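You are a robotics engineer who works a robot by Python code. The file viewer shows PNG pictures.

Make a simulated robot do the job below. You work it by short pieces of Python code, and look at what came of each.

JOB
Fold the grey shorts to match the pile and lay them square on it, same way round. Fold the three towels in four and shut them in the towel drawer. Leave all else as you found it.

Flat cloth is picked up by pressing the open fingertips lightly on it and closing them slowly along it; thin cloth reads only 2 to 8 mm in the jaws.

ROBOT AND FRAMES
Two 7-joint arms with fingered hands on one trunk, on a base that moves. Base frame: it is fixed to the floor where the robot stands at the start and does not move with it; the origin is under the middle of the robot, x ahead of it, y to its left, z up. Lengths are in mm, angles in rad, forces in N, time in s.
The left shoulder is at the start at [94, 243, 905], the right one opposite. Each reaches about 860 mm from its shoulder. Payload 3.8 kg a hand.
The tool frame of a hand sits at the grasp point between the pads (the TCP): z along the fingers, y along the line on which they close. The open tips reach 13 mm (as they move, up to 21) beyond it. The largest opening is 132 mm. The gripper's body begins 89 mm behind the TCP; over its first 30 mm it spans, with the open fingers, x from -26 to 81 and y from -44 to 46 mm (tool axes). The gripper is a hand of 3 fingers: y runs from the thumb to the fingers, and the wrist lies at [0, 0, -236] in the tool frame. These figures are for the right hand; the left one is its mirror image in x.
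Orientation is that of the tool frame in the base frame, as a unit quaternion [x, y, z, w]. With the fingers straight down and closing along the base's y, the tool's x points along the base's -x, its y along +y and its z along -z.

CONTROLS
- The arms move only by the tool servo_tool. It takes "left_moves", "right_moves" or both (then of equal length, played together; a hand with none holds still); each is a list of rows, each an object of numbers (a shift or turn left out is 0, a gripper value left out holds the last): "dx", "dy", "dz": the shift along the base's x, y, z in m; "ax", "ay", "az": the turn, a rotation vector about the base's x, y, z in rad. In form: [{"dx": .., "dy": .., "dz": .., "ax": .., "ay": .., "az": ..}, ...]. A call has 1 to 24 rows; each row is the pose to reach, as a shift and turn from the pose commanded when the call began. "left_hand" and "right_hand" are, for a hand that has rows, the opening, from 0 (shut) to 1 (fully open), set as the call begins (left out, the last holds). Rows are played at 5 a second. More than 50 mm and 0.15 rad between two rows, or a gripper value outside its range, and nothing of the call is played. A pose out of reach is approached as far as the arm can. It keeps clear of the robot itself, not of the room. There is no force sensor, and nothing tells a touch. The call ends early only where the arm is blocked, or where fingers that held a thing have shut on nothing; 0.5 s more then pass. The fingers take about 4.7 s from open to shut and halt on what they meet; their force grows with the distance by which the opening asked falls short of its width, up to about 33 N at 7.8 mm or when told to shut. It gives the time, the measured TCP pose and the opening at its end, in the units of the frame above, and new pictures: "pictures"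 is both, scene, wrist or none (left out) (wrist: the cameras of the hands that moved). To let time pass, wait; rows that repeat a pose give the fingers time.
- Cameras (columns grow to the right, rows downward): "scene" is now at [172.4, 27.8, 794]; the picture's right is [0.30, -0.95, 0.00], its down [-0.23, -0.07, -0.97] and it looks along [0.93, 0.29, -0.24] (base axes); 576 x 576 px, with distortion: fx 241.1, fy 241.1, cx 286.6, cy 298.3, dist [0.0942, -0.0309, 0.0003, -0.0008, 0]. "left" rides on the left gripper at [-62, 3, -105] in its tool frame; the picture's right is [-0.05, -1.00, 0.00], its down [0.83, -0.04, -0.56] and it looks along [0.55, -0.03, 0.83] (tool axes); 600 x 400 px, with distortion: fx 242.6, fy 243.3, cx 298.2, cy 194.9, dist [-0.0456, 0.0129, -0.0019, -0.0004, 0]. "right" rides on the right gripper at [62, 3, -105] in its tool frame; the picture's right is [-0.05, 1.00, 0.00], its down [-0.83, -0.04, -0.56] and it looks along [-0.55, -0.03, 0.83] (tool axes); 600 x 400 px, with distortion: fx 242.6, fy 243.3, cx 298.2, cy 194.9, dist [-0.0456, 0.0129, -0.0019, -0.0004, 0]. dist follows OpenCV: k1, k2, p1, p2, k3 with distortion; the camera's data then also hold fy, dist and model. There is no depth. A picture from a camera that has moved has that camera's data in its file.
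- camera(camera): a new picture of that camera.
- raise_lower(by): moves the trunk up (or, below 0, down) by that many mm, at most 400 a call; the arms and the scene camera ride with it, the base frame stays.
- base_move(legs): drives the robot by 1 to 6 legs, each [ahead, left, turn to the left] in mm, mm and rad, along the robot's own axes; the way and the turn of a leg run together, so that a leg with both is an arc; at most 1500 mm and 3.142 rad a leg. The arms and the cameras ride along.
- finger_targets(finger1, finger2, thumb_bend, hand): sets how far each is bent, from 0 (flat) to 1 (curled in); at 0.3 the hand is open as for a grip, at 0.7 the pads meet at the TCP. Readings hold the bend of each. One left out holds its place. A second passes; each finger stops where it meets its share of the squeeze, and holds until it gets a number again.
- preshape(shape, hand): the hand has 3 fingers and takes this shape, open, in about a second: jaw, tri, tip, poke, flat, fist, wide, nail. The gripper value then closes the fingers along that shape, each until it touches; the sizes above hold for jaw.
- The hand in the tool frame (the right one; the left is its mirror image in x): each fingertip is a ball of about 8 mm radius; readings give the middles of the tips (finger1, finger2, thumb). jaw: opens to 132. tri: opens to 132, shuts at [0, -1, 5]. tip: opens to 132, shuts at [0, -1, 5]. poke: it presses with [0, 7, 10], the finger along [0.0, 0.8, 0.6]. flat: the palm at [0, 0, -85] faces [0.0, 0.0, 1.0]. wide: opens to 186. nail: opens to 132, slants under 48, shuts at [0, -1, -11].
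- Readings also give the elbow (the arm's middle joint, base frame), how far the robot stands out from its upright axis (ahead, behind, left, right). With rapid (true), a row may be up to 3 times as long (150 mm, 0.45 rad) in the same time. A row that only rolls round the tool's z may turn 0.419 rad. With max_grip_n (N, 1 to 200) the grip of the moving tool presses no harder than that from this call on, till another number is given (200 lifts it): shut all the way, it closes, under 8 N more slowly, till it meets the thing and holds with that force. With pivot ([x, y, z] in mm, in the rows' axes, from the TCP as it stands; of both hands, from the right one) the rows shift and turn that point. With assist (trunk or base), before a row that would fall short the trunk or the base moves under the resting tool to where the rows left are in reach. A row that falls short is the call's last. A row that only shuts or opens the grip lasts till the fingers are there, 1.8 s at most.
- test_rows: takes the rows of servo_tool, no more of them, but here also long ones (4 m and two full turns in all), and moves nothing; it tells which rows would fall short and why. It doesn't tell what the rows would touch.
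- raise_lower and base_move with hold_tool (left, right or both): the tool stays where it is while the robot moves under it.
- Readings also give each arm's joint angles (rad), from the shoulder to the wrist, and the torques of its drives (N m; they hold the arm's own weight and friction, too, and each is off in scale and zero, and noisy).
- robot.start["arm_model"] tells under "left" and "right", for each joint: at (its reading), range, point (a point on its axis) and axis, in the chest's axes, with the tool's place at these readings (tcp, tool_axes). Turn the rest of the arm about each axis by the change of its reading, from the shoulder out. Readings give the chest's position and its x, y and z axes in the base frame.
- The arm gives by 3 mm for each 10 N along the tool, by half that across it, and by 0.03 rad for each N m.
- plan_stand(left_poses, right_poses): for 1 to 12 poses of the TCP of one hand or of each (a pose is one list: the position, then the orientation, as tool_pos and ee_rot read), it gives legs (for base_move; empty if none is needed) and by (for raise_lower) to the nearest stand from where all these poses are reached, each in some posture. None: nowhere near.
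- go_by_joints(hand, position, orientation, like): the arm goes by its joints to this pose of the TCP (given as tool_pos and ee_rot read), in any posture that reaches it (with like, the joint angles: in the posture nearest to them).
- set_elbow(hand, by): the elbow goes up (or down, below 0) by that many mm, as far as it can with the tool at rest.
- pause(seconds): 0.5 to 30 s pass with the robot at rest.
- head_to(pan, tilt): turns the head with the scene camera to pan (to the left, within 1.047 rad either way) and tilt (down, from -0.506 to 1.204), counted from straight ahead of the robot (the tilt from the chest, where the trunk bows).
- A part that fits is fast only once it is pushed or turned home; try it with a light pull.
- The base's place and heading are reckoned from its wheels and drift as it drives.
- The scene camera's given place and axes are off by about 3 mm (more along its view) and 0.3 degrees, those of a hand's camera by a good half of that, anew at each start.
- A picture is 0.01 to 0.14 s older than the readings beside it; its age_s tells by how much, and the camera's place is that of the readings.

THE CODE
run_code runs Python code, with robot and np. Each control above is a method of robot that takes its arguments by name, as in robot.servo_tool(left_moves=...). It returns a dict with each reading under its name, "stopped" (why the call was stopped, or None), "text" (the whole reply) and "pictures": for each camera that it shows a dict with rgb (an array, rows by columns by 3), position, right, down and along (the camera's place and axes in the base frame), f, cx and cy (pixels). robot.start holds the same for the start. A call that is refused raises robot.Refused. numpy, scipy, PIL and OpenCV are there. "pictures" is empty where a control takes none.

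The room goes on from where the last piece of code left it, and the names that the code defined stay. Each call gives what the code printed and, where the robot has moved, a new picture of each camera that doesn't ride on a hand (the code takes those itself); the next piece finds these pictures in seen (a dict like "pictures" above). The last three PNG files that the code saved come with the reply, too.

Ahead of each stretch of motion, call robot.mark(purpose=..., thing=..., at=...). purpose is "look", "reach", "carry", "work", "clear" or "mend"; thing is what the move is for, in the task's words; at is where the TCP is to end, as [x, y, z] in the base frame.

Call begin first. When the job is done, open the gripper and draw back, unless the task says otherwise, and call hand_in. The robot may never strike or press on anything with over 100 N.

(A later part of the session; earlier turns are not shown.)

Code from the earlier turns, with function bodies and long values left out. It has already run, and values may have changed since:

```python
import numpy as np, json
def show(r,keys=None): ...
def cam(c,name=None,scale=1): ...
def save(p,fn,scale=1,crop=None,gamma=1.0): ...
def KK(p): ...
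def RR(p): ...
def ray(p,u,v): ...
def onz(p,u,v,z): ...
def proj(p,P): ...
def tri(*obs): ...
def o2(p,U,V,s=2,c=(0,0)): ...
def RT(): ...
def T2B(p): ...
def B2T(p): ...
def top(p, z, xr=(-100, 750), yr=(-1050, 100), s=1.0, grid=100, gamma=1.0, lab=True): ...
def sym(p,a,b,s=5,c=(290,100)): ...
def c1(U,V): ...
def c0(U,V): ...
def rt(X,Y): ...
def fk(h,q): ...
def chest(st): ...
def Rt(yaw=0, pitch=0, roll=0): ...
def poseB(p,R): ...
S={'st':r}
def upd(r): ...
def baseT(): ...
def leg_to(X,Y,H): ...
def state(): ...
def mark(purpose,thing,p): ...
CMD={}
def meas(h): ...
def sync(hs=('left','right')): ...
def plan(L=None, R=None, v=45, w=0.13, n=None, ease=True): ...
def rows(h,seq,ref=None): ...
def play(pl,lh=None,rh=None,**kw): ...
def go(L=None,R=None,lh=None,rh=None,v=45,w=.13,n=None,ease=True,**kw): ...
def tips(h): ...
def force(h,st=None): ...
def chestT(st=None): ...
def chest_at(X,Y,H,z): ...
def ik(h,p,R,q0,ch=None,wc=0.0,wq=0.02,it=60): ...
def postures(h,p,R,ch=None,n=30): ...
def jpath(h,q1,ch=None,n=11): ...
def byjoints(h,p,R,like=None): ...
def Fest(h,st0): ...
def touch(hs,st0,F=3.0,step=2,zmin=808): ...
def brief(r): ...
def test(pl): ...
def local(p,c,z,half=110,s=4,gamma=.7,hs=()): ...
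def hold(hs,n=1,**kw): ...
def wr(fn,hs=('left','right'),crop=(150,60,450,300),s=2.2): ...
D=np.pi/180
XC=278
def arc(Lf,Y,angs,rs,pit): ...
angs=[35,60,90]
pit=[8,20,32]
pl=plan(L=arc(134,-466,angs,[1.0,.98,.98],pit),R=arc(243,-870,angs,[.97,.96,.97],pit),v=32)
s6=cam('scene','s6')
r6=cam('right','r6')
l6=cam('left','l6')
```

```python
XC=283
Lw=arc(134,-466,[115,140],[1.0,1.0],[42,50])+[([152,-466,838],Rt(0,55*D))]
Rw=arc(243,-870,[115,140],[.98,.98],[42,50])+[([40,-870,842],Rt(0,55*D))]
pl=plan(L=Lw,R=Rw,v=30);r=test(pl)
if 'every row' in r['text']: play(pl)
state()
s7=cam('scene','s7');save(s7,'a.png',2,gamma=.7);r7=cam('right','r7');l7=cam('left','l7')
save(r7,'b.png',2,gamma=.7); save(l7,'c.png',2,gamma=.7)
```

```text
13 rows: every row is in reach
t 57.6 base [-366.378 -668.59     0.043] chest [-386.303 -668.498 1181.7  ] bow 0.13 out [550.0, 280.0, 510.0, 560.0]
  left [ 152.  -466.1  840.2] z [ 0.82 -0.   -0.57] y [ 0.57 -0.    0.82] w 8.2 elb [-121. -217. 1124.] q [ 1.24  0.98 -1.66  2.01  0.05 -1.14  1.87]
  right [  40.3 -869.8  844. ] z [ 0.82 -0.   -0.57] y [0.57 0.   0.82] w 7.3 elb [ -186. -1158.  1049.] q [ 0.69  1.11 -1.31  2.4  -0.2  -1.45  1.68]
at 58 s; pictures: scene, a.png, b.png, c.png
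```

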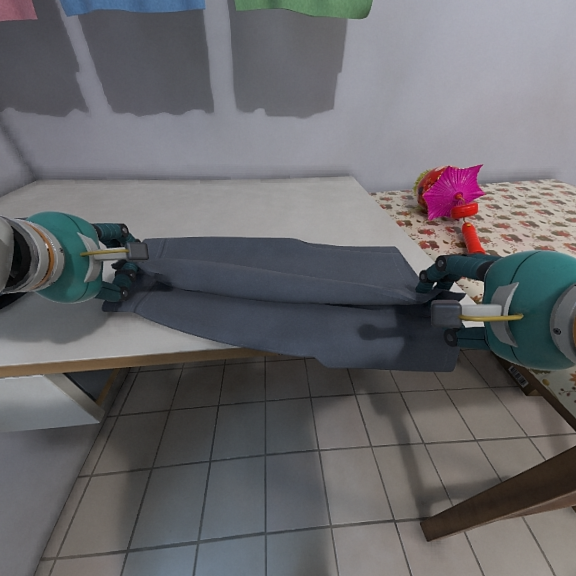

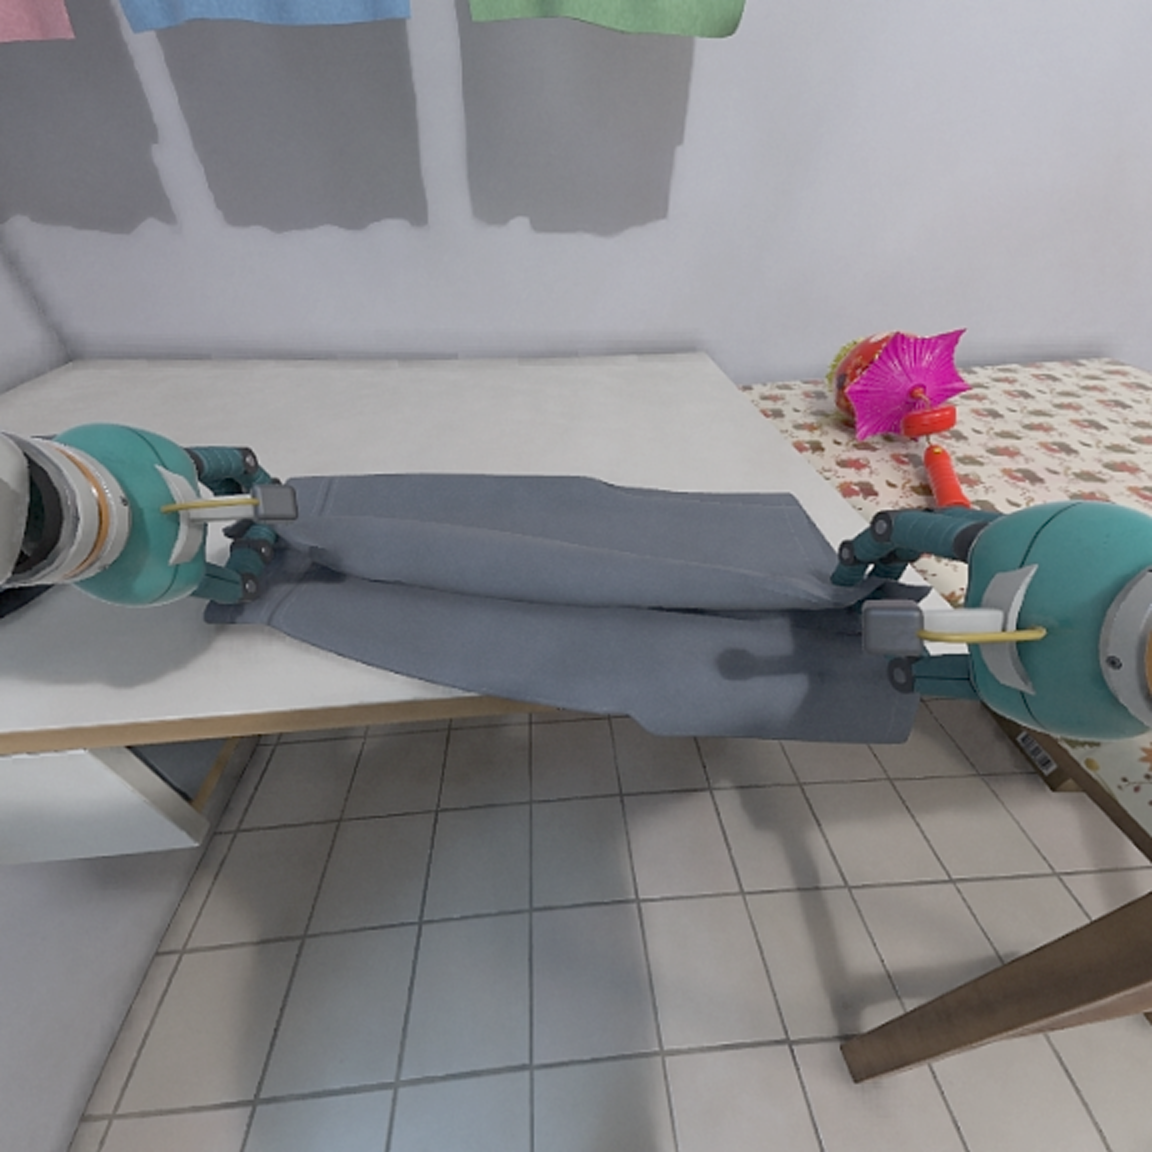

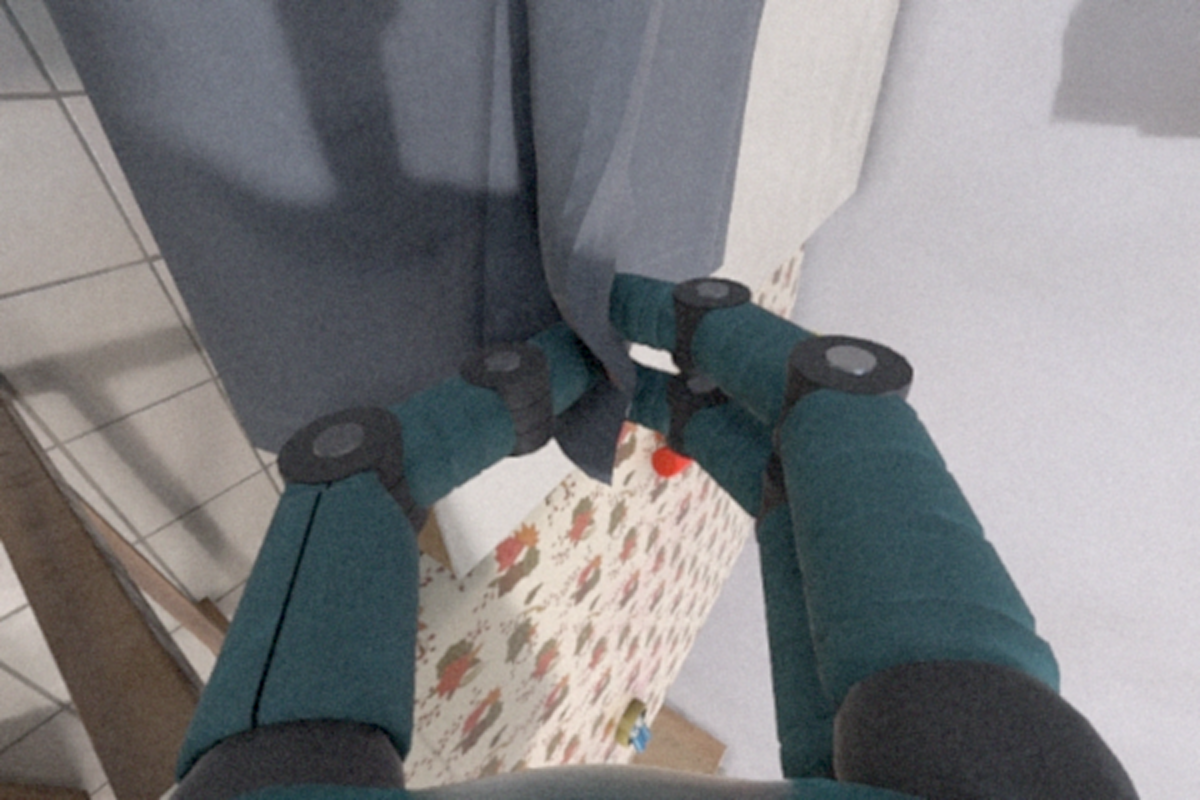

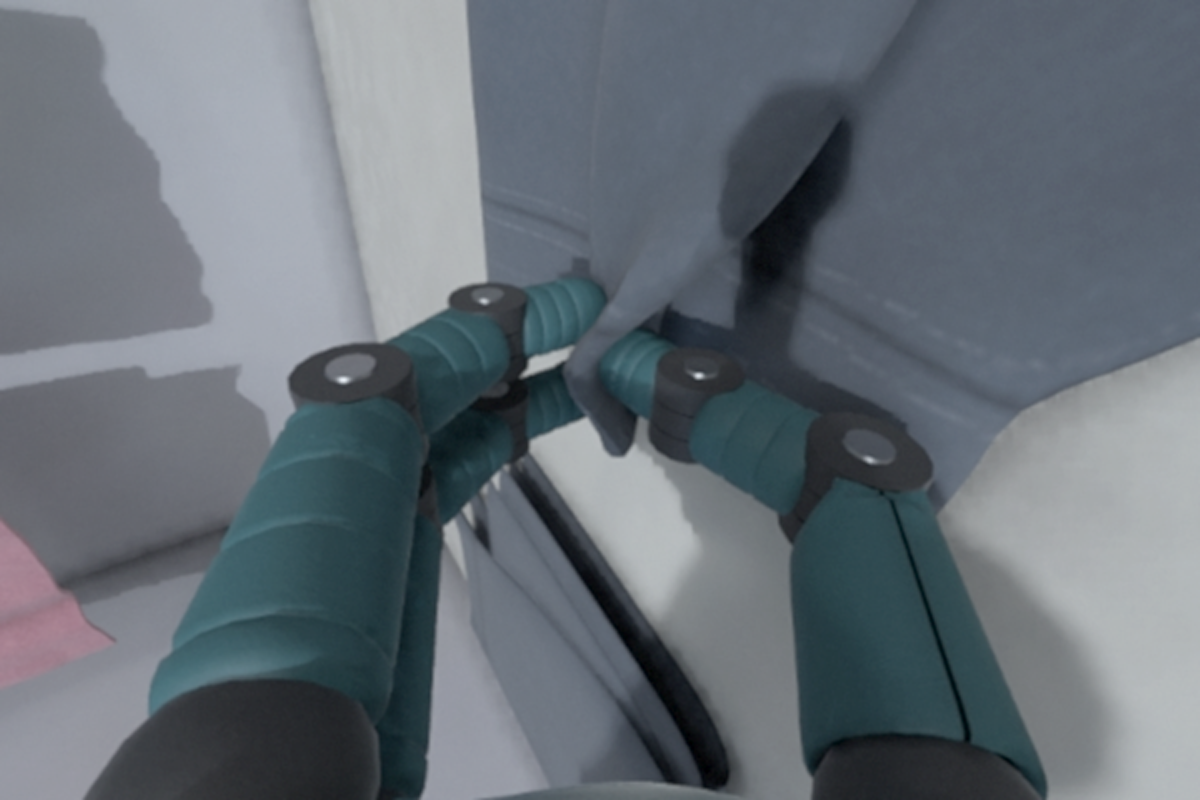

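```python
mark('clear','grey shorts',[-30,-870,870])
hold(['left','right'],lh=.3,rh=.36); state()
s7=cam('scene','s7');save(s7,'a.png',2,gamma=.7,crop=(0,150,576,420));r7=cam('right','r7');l7=cam('left','l7')
save(r7,'b.png',2,gamma=.7); save(l7,'c.png',2,gamma=.7)
```

```text
t 58.9 base [-366.378 -668.59     0.043] chest [-386.335 -668.403 1181.7  ] bow 0.13 out [560.0, 280.0, 510.0, 560.0]
  left [ 152.2 -465.1  840.7] z [ 0.82 -0.   -0.57] y [ 0.57 -0.    0.82] w 39.7 elb [-121. -217. 1124.] q [ 1.24  0.99 -1.66  2.01  0.05 -1.14  1.87]
  right [  40.1 -870.2  844.3] z [ 0.82 -0.   -0.57] y [0.57 0.   0.82] w 48.3 elb [ -185. -1159.  1050.] q [ 0.69  1.11 -1.31  2.41 -0.2  -1.45  1.68]
at 59 s; pictures: scene, a.png, b.png, c.png
```

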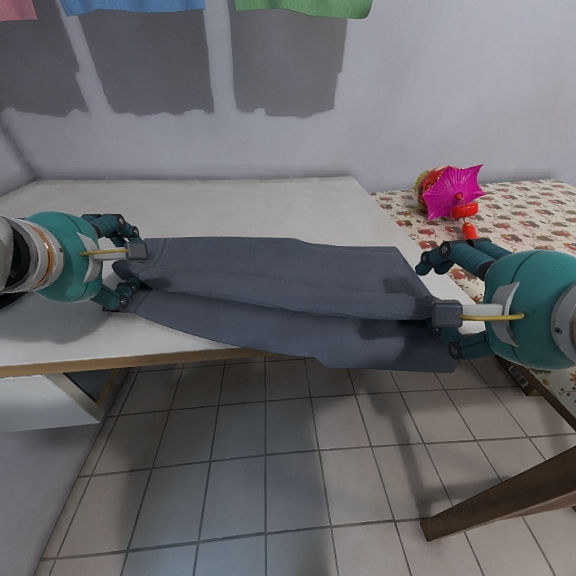

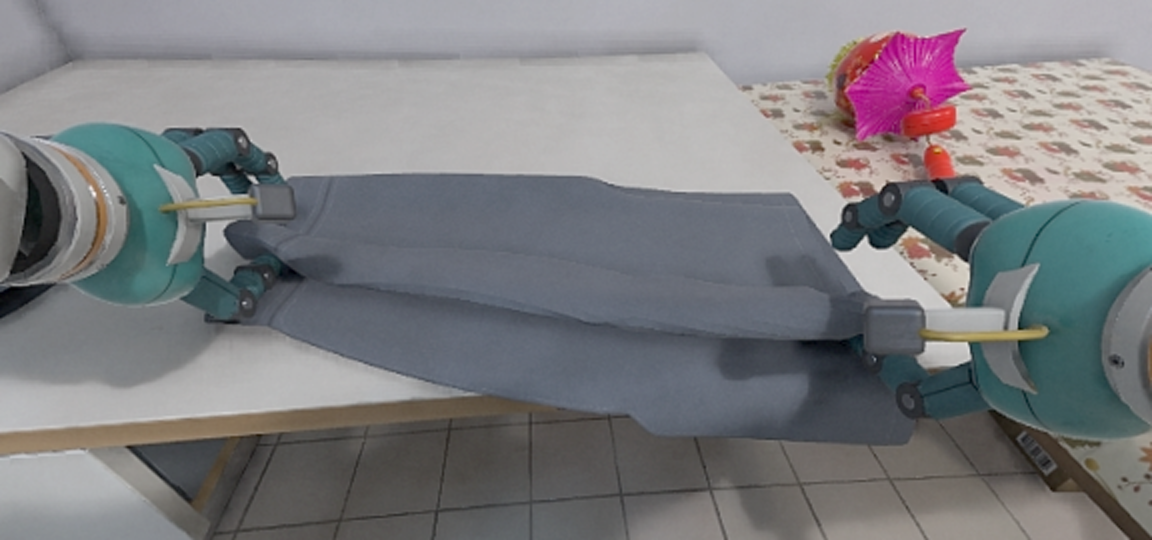

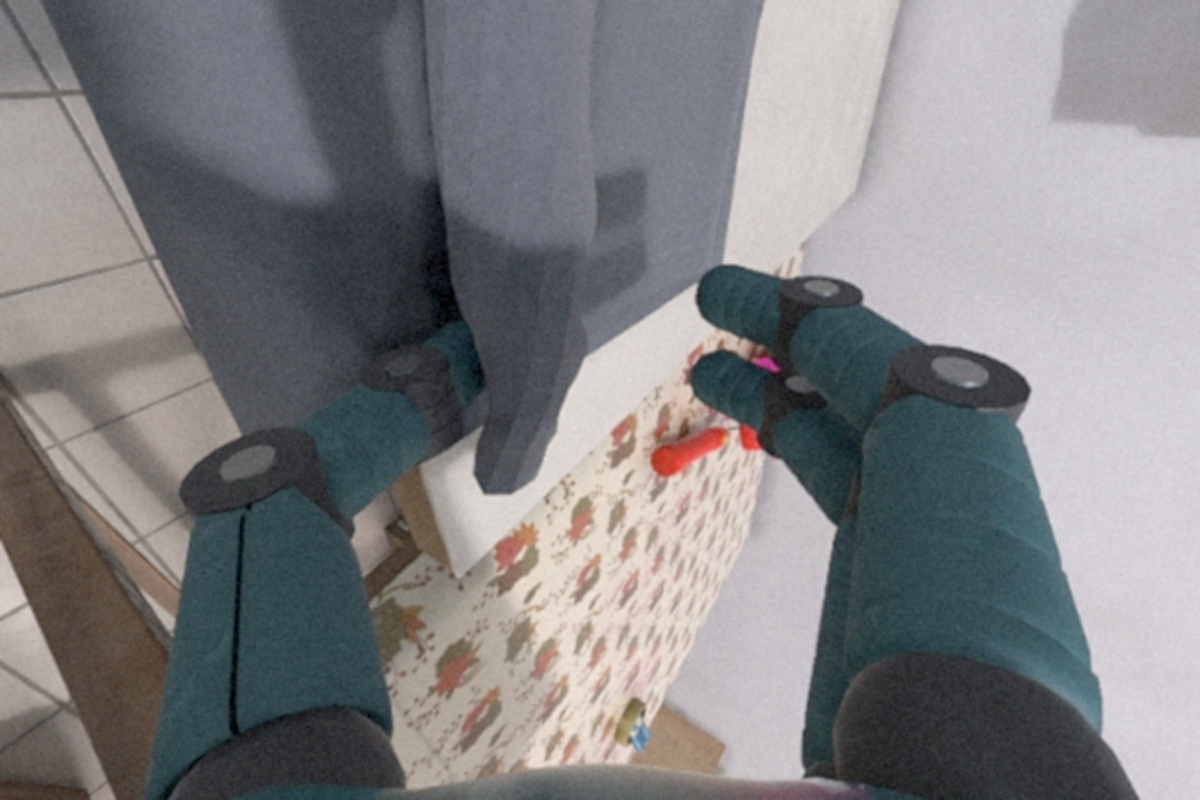

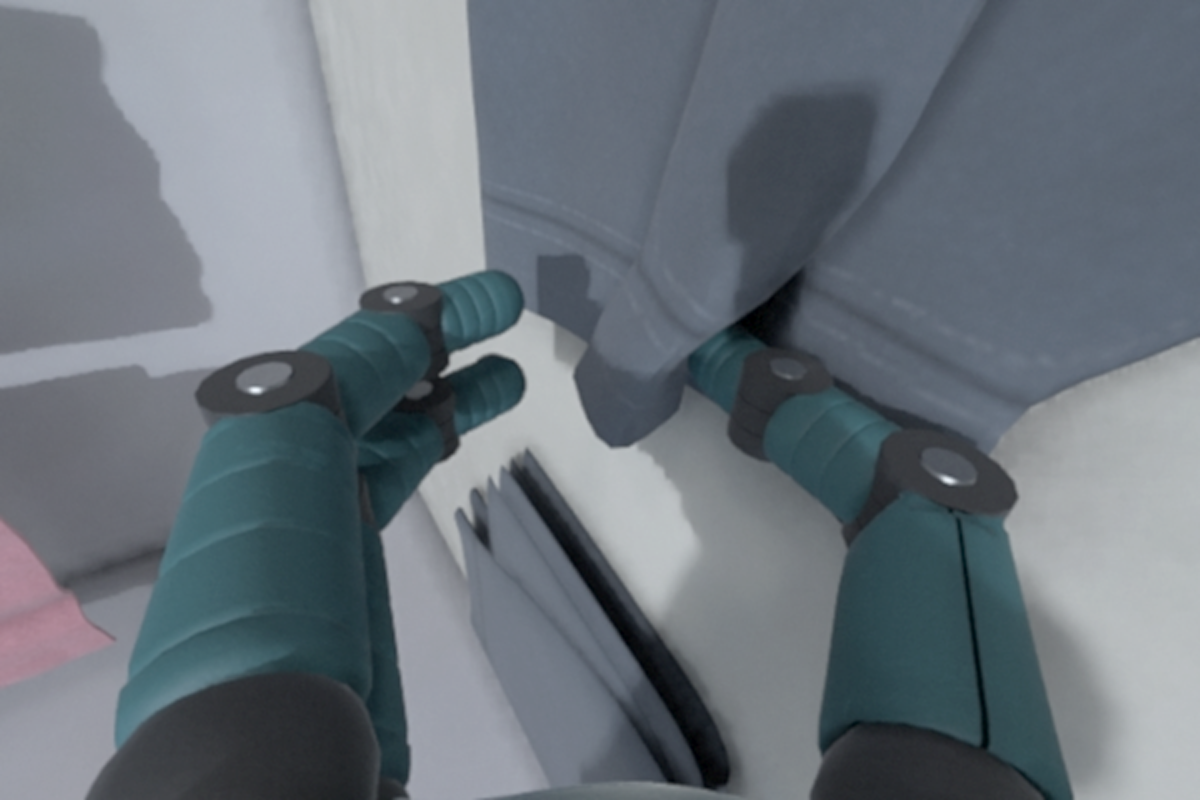

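```python
pl=plan(L=[([141,-466,846],Rt(0,30*D)),([136,-470,846],Rt(0,3*D))],R=[([29,-870,846],Rt(0,30*D)),([24,-866,846],Rt(0,3*D))],n=11);r=test(pl)
play(pl,lh=.8,rh=.85); state()
s7=cam('scene','s7');save(s7,'a.png',2,gamma=.7,crop=(0,150,576,420));r7=cam('right','r7');l7=cam('left','l7')
save(r7,'b.png',2,gamma=.7); save(l7,'c.png',2,gamma=.7)
```

```text
11 rows: every row is in reach
t 61.5 base [-366.473 -668.623    0.043] chest [-386.365 -668.625 1181.6  ] bow 0.13 out [590.0, 280.0, 460.0, 540.0]
  left [ 135.4 -469.3  849.5] z [ 0.05 -0.   -1.  ] y [1.   0.   0.05] w 105.2 elb [ -72. -271. 1196.] q [ 1.56  0.87 -1.63  1.51  1.59 -1.15  0.92]
  right [  23.8 -866.2  848.9] z [ 0.06  0.   -1.  ] y [1.   0.   0.06] w 114.2 elb [ -116. -1135.  1124.] q [ 1.07  1.12 -1.12  2.09  1.25 -1.44  1.23]
at 62 s; pictures: scene, a.png, b.png, c.png
```

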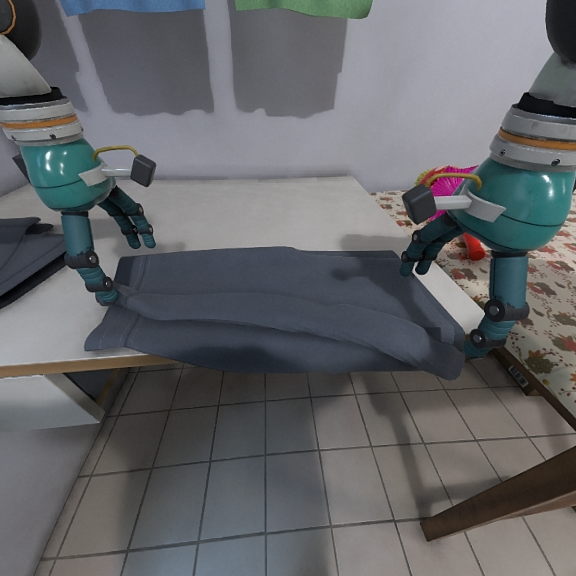

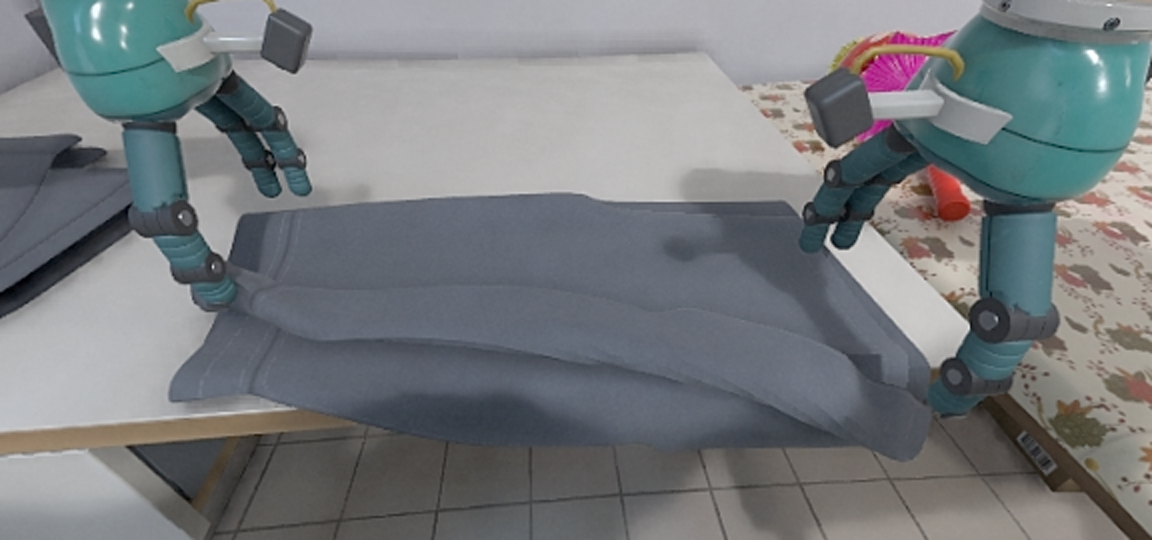

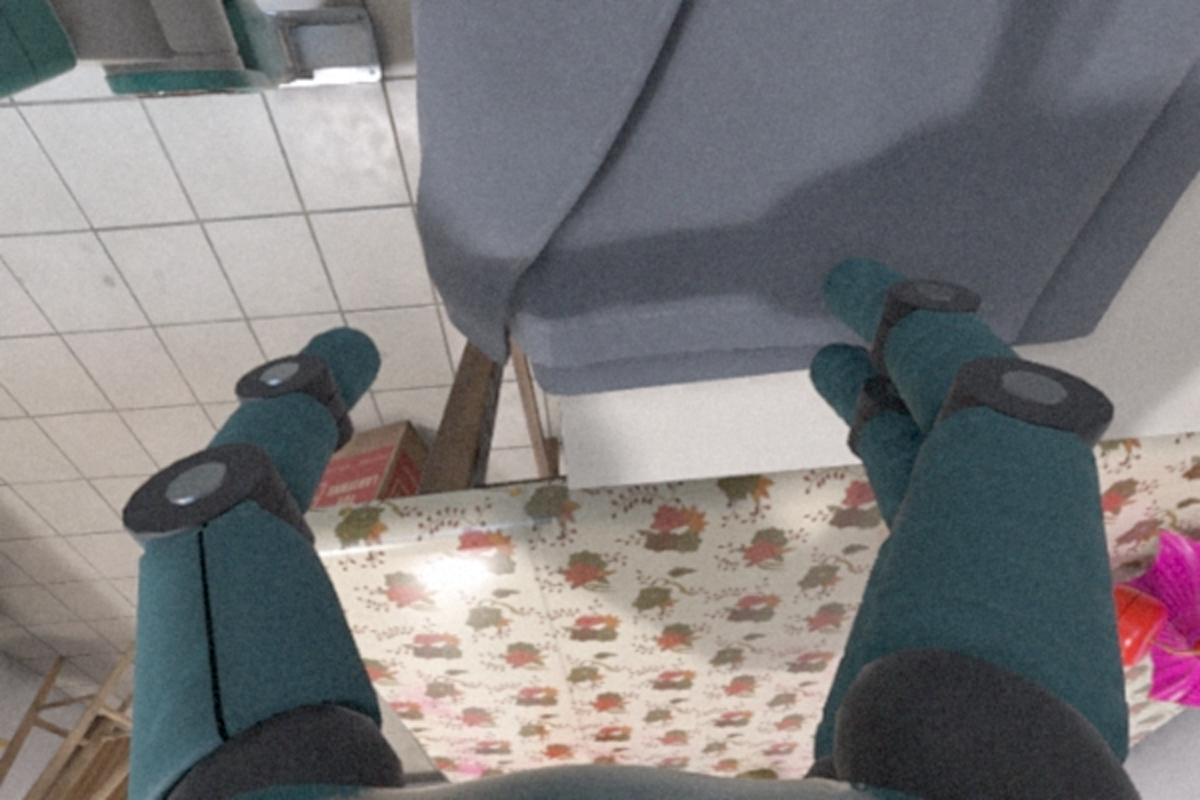

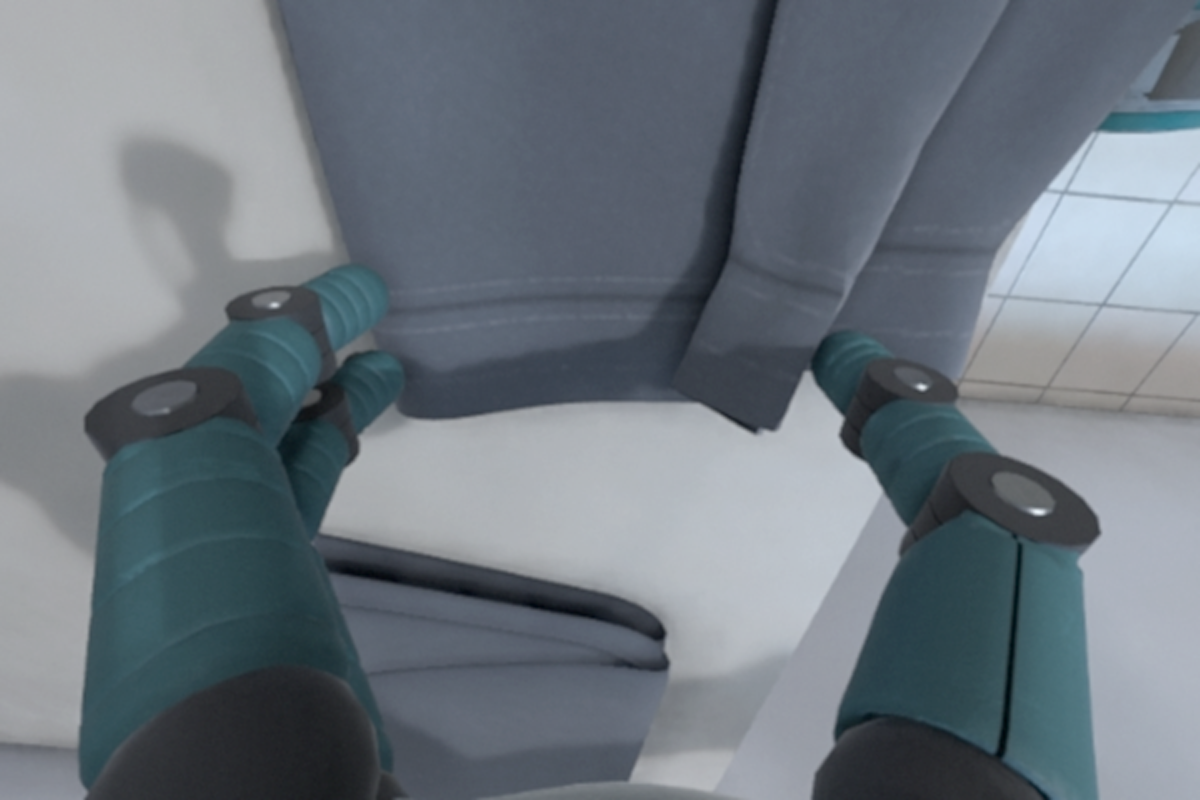

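```python
sync()
save(top(s7,812,xr=(-120,330),yr=(-1000,-350),s=1.7,grid=50,gamma=.7),'a.png')
save(np.hstack([local(l7,[135,-480],812,s=3,hs=['left']),local(r7,[30,-860],812,s=3,hs=['right'])]),'b.png')
for n,o in {'flap seam':[o2(l7,729,257),o2(s7,256,289,2,(0,150))],'fold waist':[o2(l7,412,416),o2(s7,243,215,2,(0,150))]}.items():
    X,e=tri(*o);print(n,B2T(X).round(),e)
save(s7,'c.png',3.2,gamma=.6,crop=(70,230,490,390))
```

```text
flap seam [ 100. -481.  824.] [array([ 3.9, 17.1]), array([8.6, 0.1])]
fold waist [ 201. -423.  822.] [array([0.6, 3.8]), array([2. , 0.5])]
at 62 s; pictures: a.png, b.png, c.png
```

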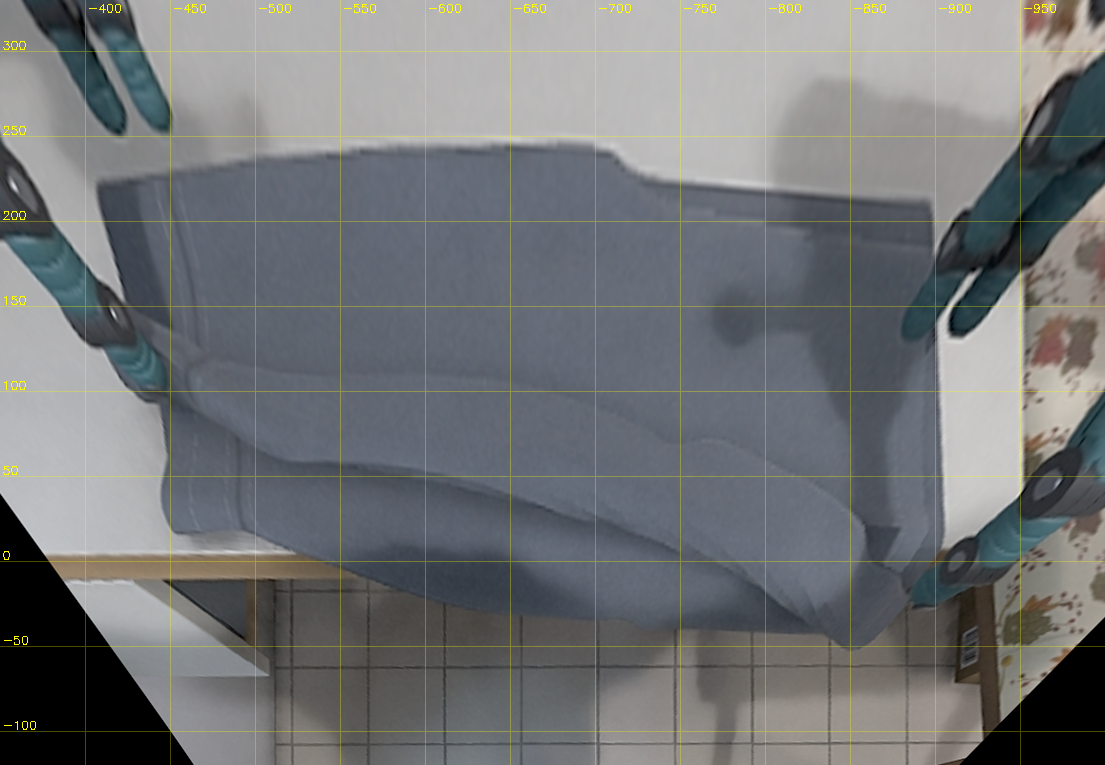

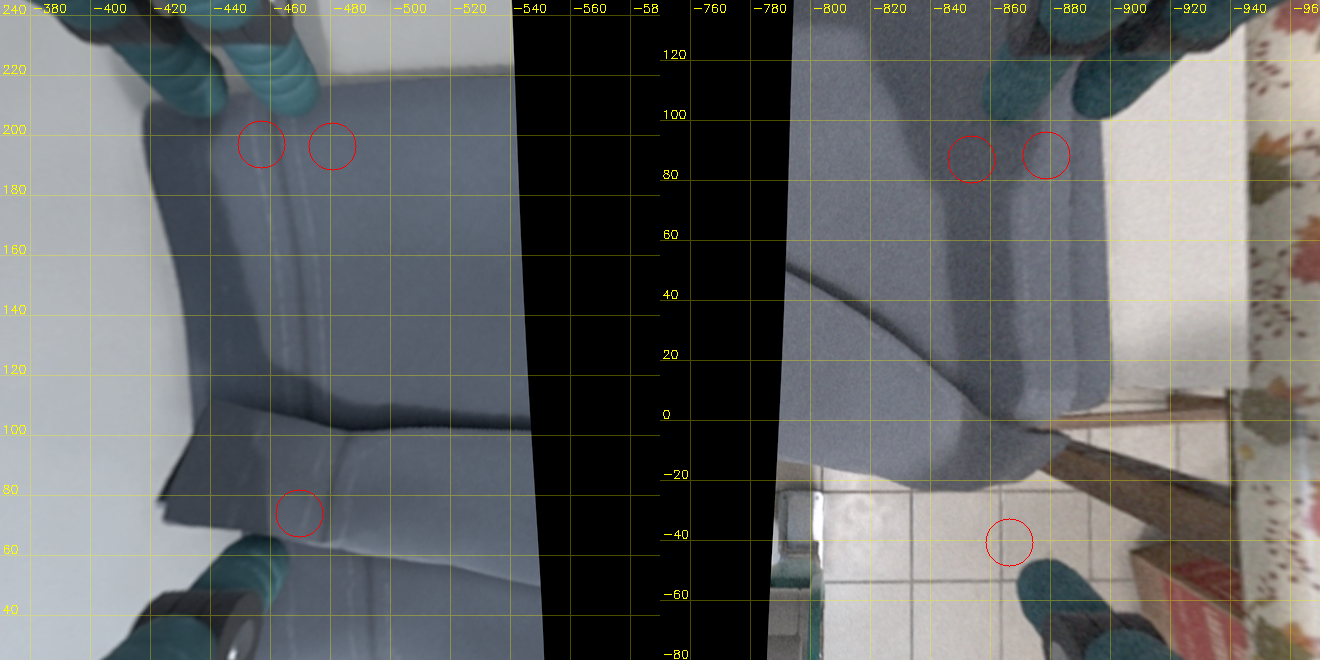

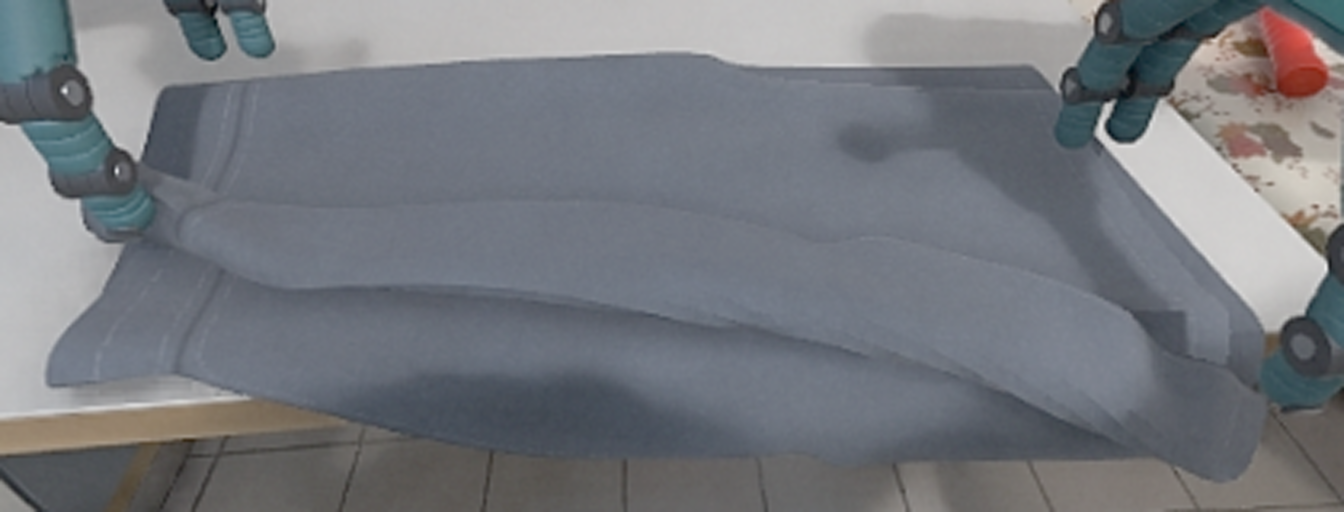

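```python
def ftcp(h,F,R,which='f'):
    t=np.array(S['st'][h+'_fingertips']); t=t[:2].mean(0) if which=='f' else t[2]
    return np.array(F,float)-R@t
Rm=Rt(0,-14*D)
mark('mend','grey shorts',[250,-780,830])
pl=plan(L=[(ftcp('left',[192,-500,845],Rm),Rm),(ftcp('left',[185,-520,821],Rm),Rm)],R=[(ftcp('right',[120,-810,848],Rm),Rm),(ftcp('right',[140,-780,821],Rm),Rm)],v=25);test(pl)
play(pl); st0=S['st']; print(tips('left'),tips('right'))
go(L=[(CMD['left'][0]-[0,0,4],None)],R=[(CMD['right'][0]-[0,0,4],None)],n=1)
touch(['left','right'],st0,F=2.5,zmin=815); print(tips('left'),tips('right'))
wr('a.png',crop=(0,0,600,400),s=1.1)
```

```text
6 rows: every row is in reach
[[ 184.637 -532.205  820.253]
 [ 185.726 -508.61   820.596]
 [  66.432 -520.529  851.549]] [[ 139.498 -767.929  821.108]
 [ 140.852 -793.03   820.764]
 [  15.892 -779.905  853.228]]
left cmd 834.9 [ 127.8 -520.4  833.9] [ 0.2  0.3 -0.7] [0.38, 0.38, 0.38] 105.2
right cmd 835.7 [  79.5 -779.9  835.7] [-0.6 -1.7  1.5] [0.36, 0.36, 0.35] 114.2
left cmd 832.9 [ 127.7 -520.4  832.2] [ 1.3  0.3 -0.6] [0.38, 0.38, 0.38] 105.2
right cmd 833.7 [  79.7 -779.8  833.7] [ 0.3 -0.8  0.3] [0.36, 0.36, 0.35] 114.0
left cmd 830.9 [ 127.9 -520.5  830.9] [1.7 0.2 1.9] [0.38, 0.38, 0.38] 105.2
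right cmd 831.7 [  79.4 -779.7  832.2] [ 0.2 -0.1  2.7] [0.36, 0.36, 0.36] 113.2
left cmd 828.9 [ 128.2 -520.7  830.2] [2.  0.7 4.2] [0.38, 0.38, 0.38] 105.0
right cmd 831.7 [  79.3 -779.8  831.8] [ 0.5 -1.2  2.7] [0.36, 0.36, 0.36] 111.3
[[ 184.843 -532.976  811.911]
 [ 184.94  -508.974  811.018]
 [  67.158 -520.969  840.897]] [[ 139.722 -768.015  812.459]
 [ 140.416 -792.22   811.602]
 [  15.368 -779.687  843.265]]
at 67 s; pictures: scene, a.png
```

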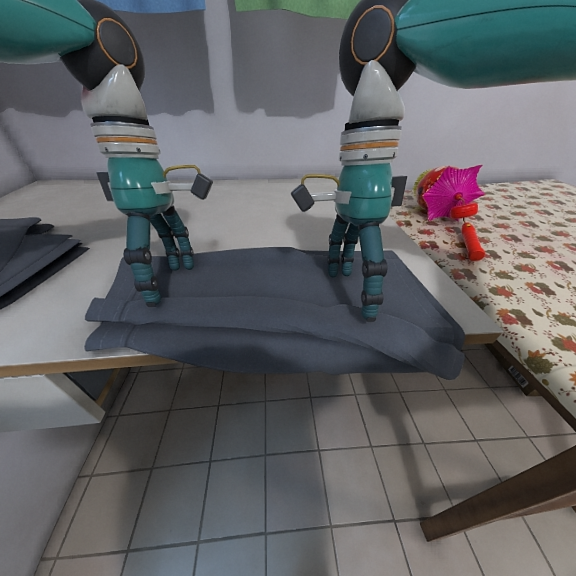

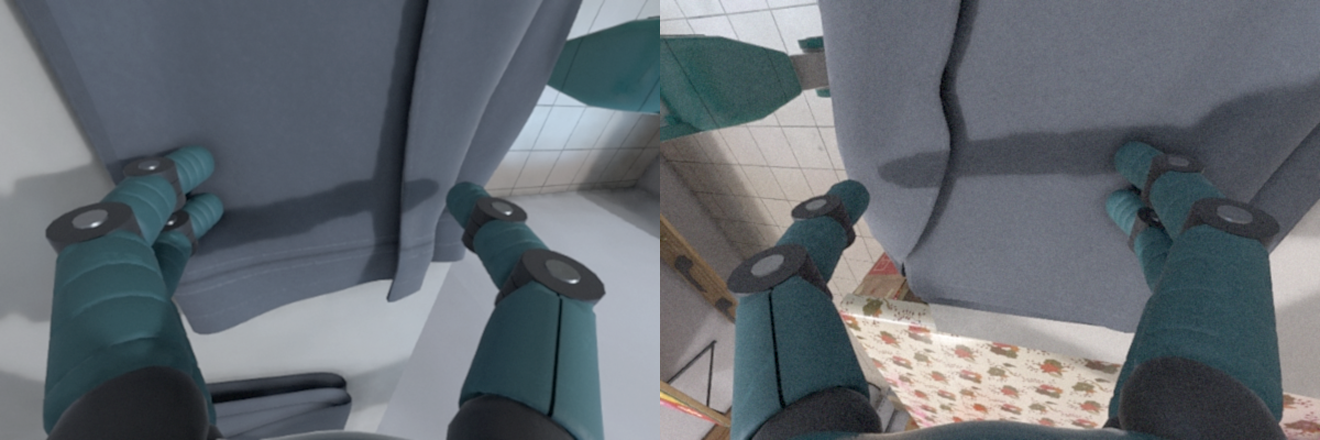

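```python
go(L=[(CMD['left'][0]+[108,30,0],None)],R=[(CMD['right'][0]+[100,30,-1],None)],v=16)
s=cam('scene');save(s,'a.png',2,gamma=.7,crop=(0,150,576,420))
go(L=[(CMD['left'][0]+[0,0,9],None)],R=[(CMD['right'][0]+[0,0,9],None)],n=1)
print(tips('left'),tips('right'))
go(L=[(CMD['left'][0]+[-120,0,0],None)],R=[(CMD['right'][0]+[-120,0,0],None)],v=16)
print(tips('left'),tips('right'))
s=cam('scene');save(s,'b.png',2,gamma=.7,crop=(0,150,576,420));wr('c.png',crop=(0,0,600,400),s=1.1)
```

```text
[[ 251.268 -514.015  818.662]
 [ 251.428 -490.314  818.217]
 [ 130.516 -502.192  848.86 ]] [[ 211.272 -747.14   819.276]
 [ 210.381 -770.343  818.542]
 [  84.971 -759.096  850.884]]
[[ 129.16  -513.911  817.659]
 [ 128.16  -490.505  817.764]
 [   9.468 -501.96   848.708]] [[  90.749 -747.425  819.25 ]
 [  91.024 -770.62   820.07 ]
 [ -34.353 -758.26   851.638]]
at 71 s; pictures: scene, a.png, b.png, c.png
```

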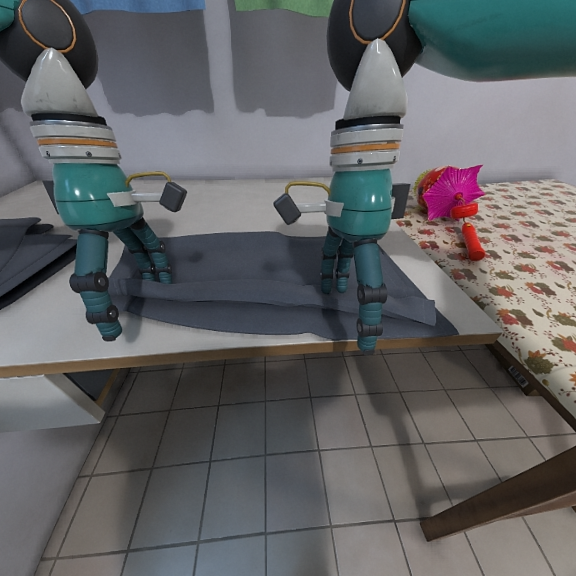

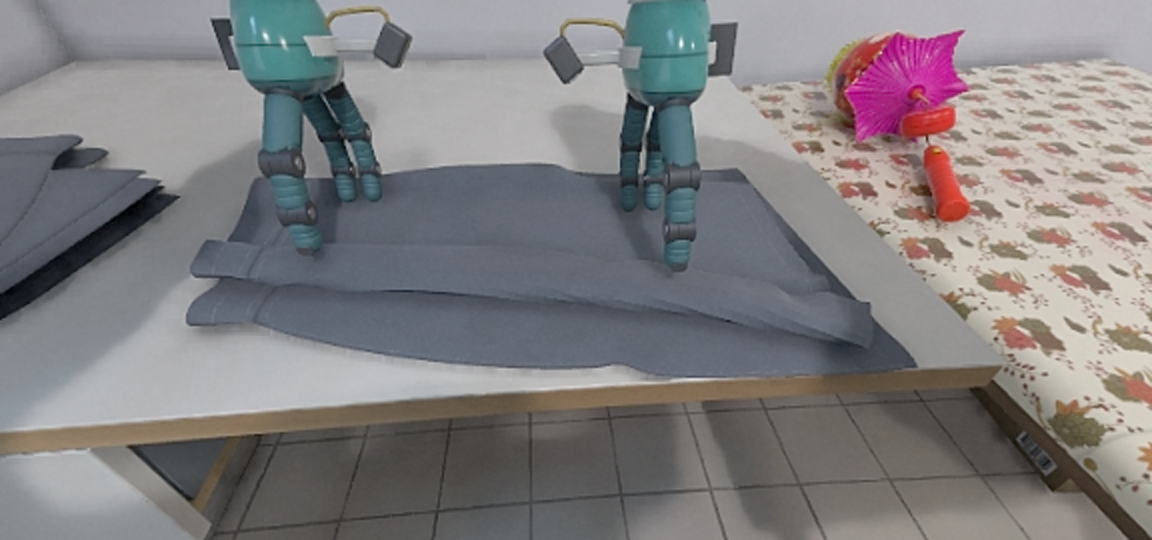

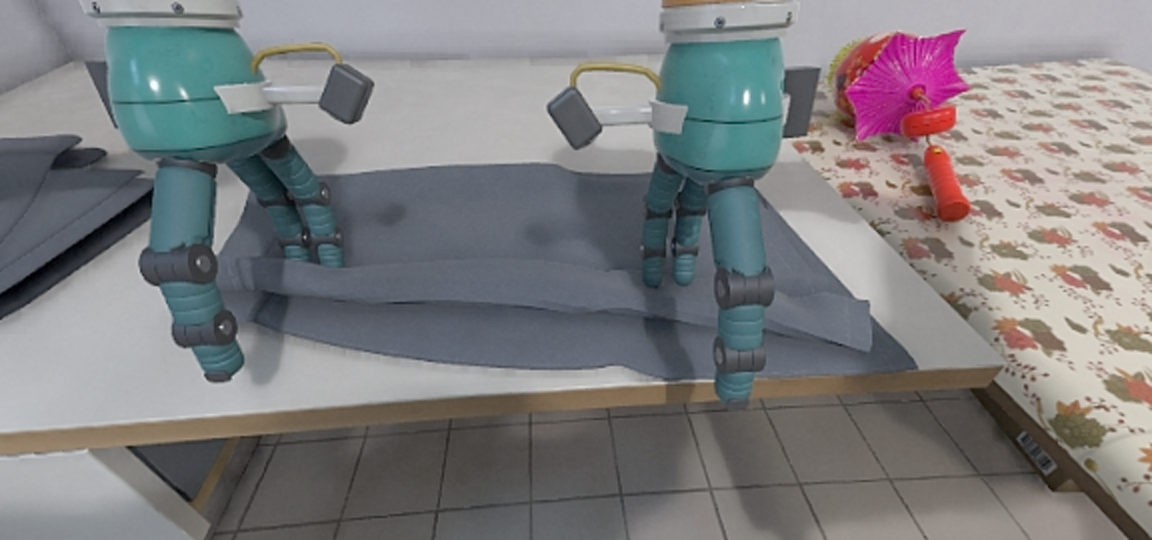

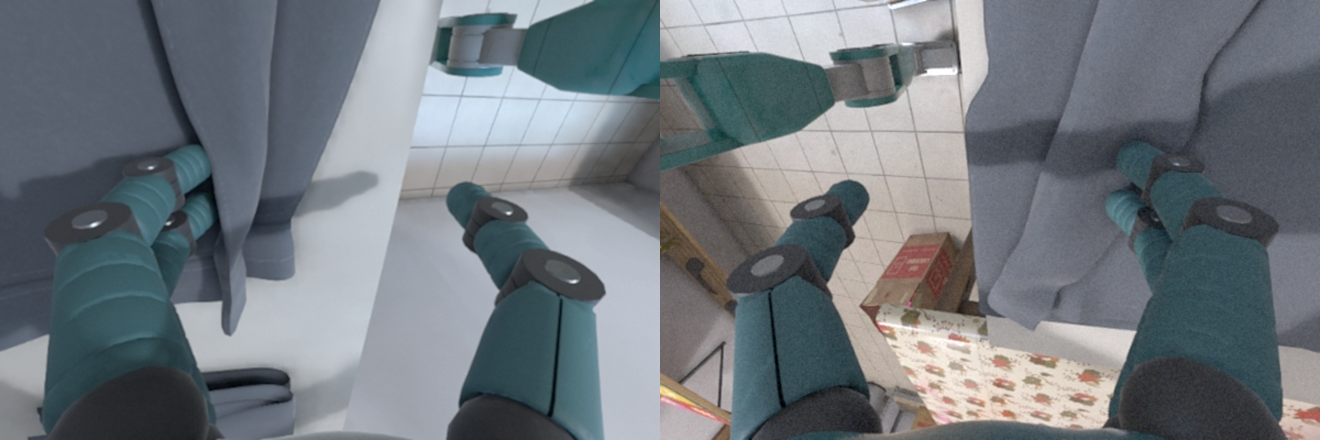

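```python
def play(pl,lh=None,rh=None,**kw):
    N=len(next(iter(pl.values()))); k=int(np.ceil(N/24)); cuts=np.round(np.linspace(0,N,k+1)).astype(int)
    for a,b in zip(cuts[:-1],cuts[1:]):
        args={h+'_moves':rows(h,s[a:b]) for h,s in pl.items()}
        if a==0:
            if lh is not None: args['left_hand']=lh
            if rh is not None: args['right_hand']=rh
        r=upd(robot.servo_tool(**args,**kw))
        for h,s in pl.items(): CMD[h]=s[b-1]
        extra=[l for l in r['text'].split('\n') if not l.startswith(('t:','left_','right_','trunk tr','robot x','stands','chest','head pan'))]
        if extra: print('NOTE',extra)
        off={h:np.linalg.norm(meas(h)[0]-CMD[h][0]) for h in pl}
        if r.get('stopped') or r.get('cut short') or max(off.values())>9:
            print('OFF',off); sync(list(pl)); return False
    return True
print(S['st']['text'][:200]); sync()
pl=plan(L=[(ftcp('left',[95,-520,818],Rm),None),(ftcp('left',[62,-610,819],Rm),None)],R=[(CMD['right'][0]+[0,-10,35],None),(CMD['right'][0]+[10,-60,70],None)],v=18);test(pl);play(pl)
s=cam('scene');save(s,'b.png',2,gamma=.7,crop=(0,150,576,420));wr('c.png',crop=(0,0,600,400),s=1.1)
```

```text
t: 71.2
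left_tool_pos: [567.5, -164.4, 837.4]
left_ee_rot: [0.81, 0.574, -0.07, -0.1]
left_grip_width: 105.4
left_shape: jaw
left_bend: [0.38, 0.38, 0.38]
left_fingertips: [[-11.7, 61.8, 4.9], [11.7, 
9 rows: every row is in reach
NOTE ["left joints allow a turn about the tool's z of: [4.189, -2.269]", "right joints allow a turn about the tool's z of: [1.92, -4.014]"]
at 74 s; pictures: scene, b.png, c.png
```

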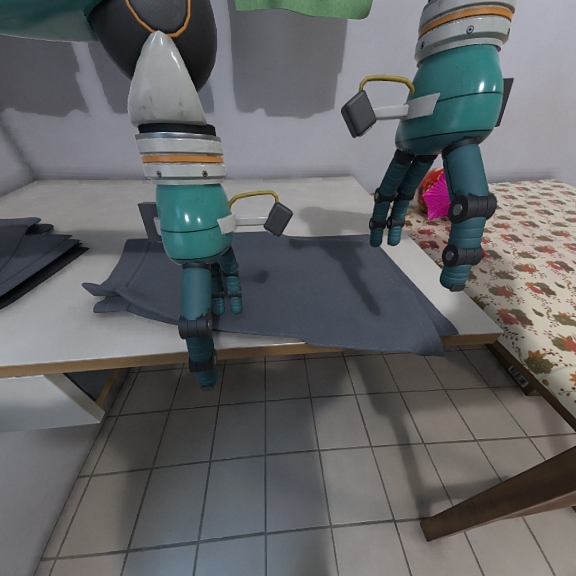

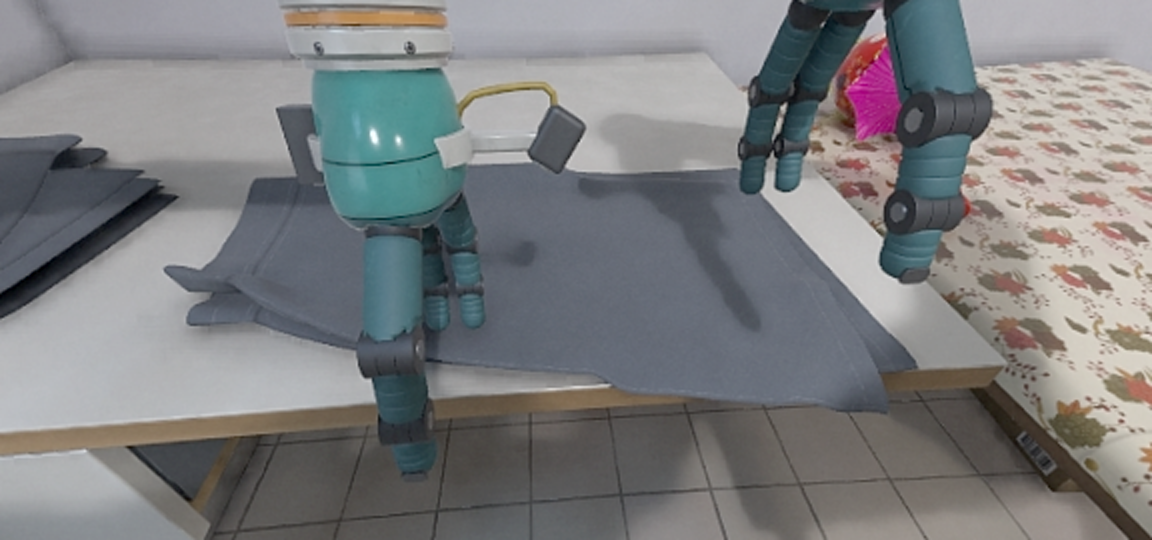

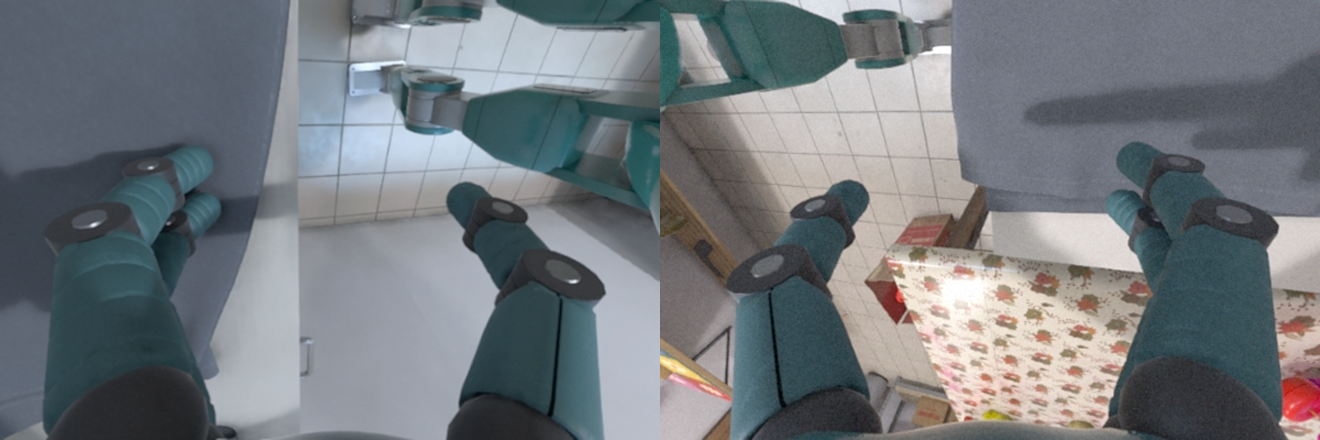

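```python
import re
_old=play
def play(pl,lh=None,rh=None,**kw):
    N=len(next(iter(pl.values()))); k=int(np.ceil(N/24)); cuts=np.round(np.linspace(0,N,k+1)).astype(int)
    for a,b in zip(cuts[:-1],cuts[1:]):
        args={h+'_moves':rows(h,s[a:b]) for h,s in pl.items()}
        if a==0:
            if lh is not None: args['left_hand']=lh
            if rh is not None: args['right_hand']=rh
        r=upd(robot.servo_tool(**args,**kw))
        for h,s in pl.items(): CMD[h]=s[b-1]
        extra=[l for l in r['text'].split('\n') if not l.startswith(('t:','left_','right_','trunk tr','robot x','stands','chest','head pan','left joints allow','right joints allow'))]
        if extra: print('NOTE',extra)
        off={h:np.linalg.norm(meas(h)[0]-CMD[h][0]) for h in pl}
        if r.get('stopped') or r.get('cut short') or max(off.values())>9:
            print('OFF',off); sync(list(pl)); return False
    return True
mark('reach','grey shorts',[200,-430,830])
go(L=[(CMD['left'][0]+[0,0,40],None),([20,-560,960],Rt(0,10*D))],R=[(None,None),([60,-830,940],Rt(25*D))],rh=.3,lh=.6)
s8=cam('scene','s8');l8=cam('left','l8');r8=cam('right','r8')
upd(robot.base_move(legs=[leg_to(-330,-565,0.48)]));sync();state()
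upd(robot.head_to(pan=-0.55,tilt=0.7))
s9=cam('scene','s9');r9=cam('right','r9');l9=cam('left','l9')
save(top(s8,806,xr=(-60,400),yr=(-1000,-300),s=1.6,grid=50,gamma=.7),'a.png');save(s9,'b.png',2,gamma=.7);save(r9,'c.png',2,gamma=.7)
```

```text
t 77.6 base [-333.726 -568.731    0.475] chest [-348.026 -573.889 1181.8  ] bow 0.13 out [490.0, 280.0, 440.0, 510.0]
  left [ -23.9 -306.5  959.5] z [ 0.16  0.07 -0.99] y [0.89 0.41 0.17] w 78.1 elb [-231.  -93. 1278.] q [ 1.82  0.93 -1.59  2.11  1.52 -1.25  1.52]
  right [ 124.  -535.2  939.5] z [-0.01 -0.   -1.  ] y [ 0.65  0.76 -0.01] w 39.3 elb [ 113. -832. 1158.] q [ 1.28  1.02 -1.03  1.93  1.49 -1.64  0.76]
at 79 s; pictures: scene, a.png, b.png, c.png
```

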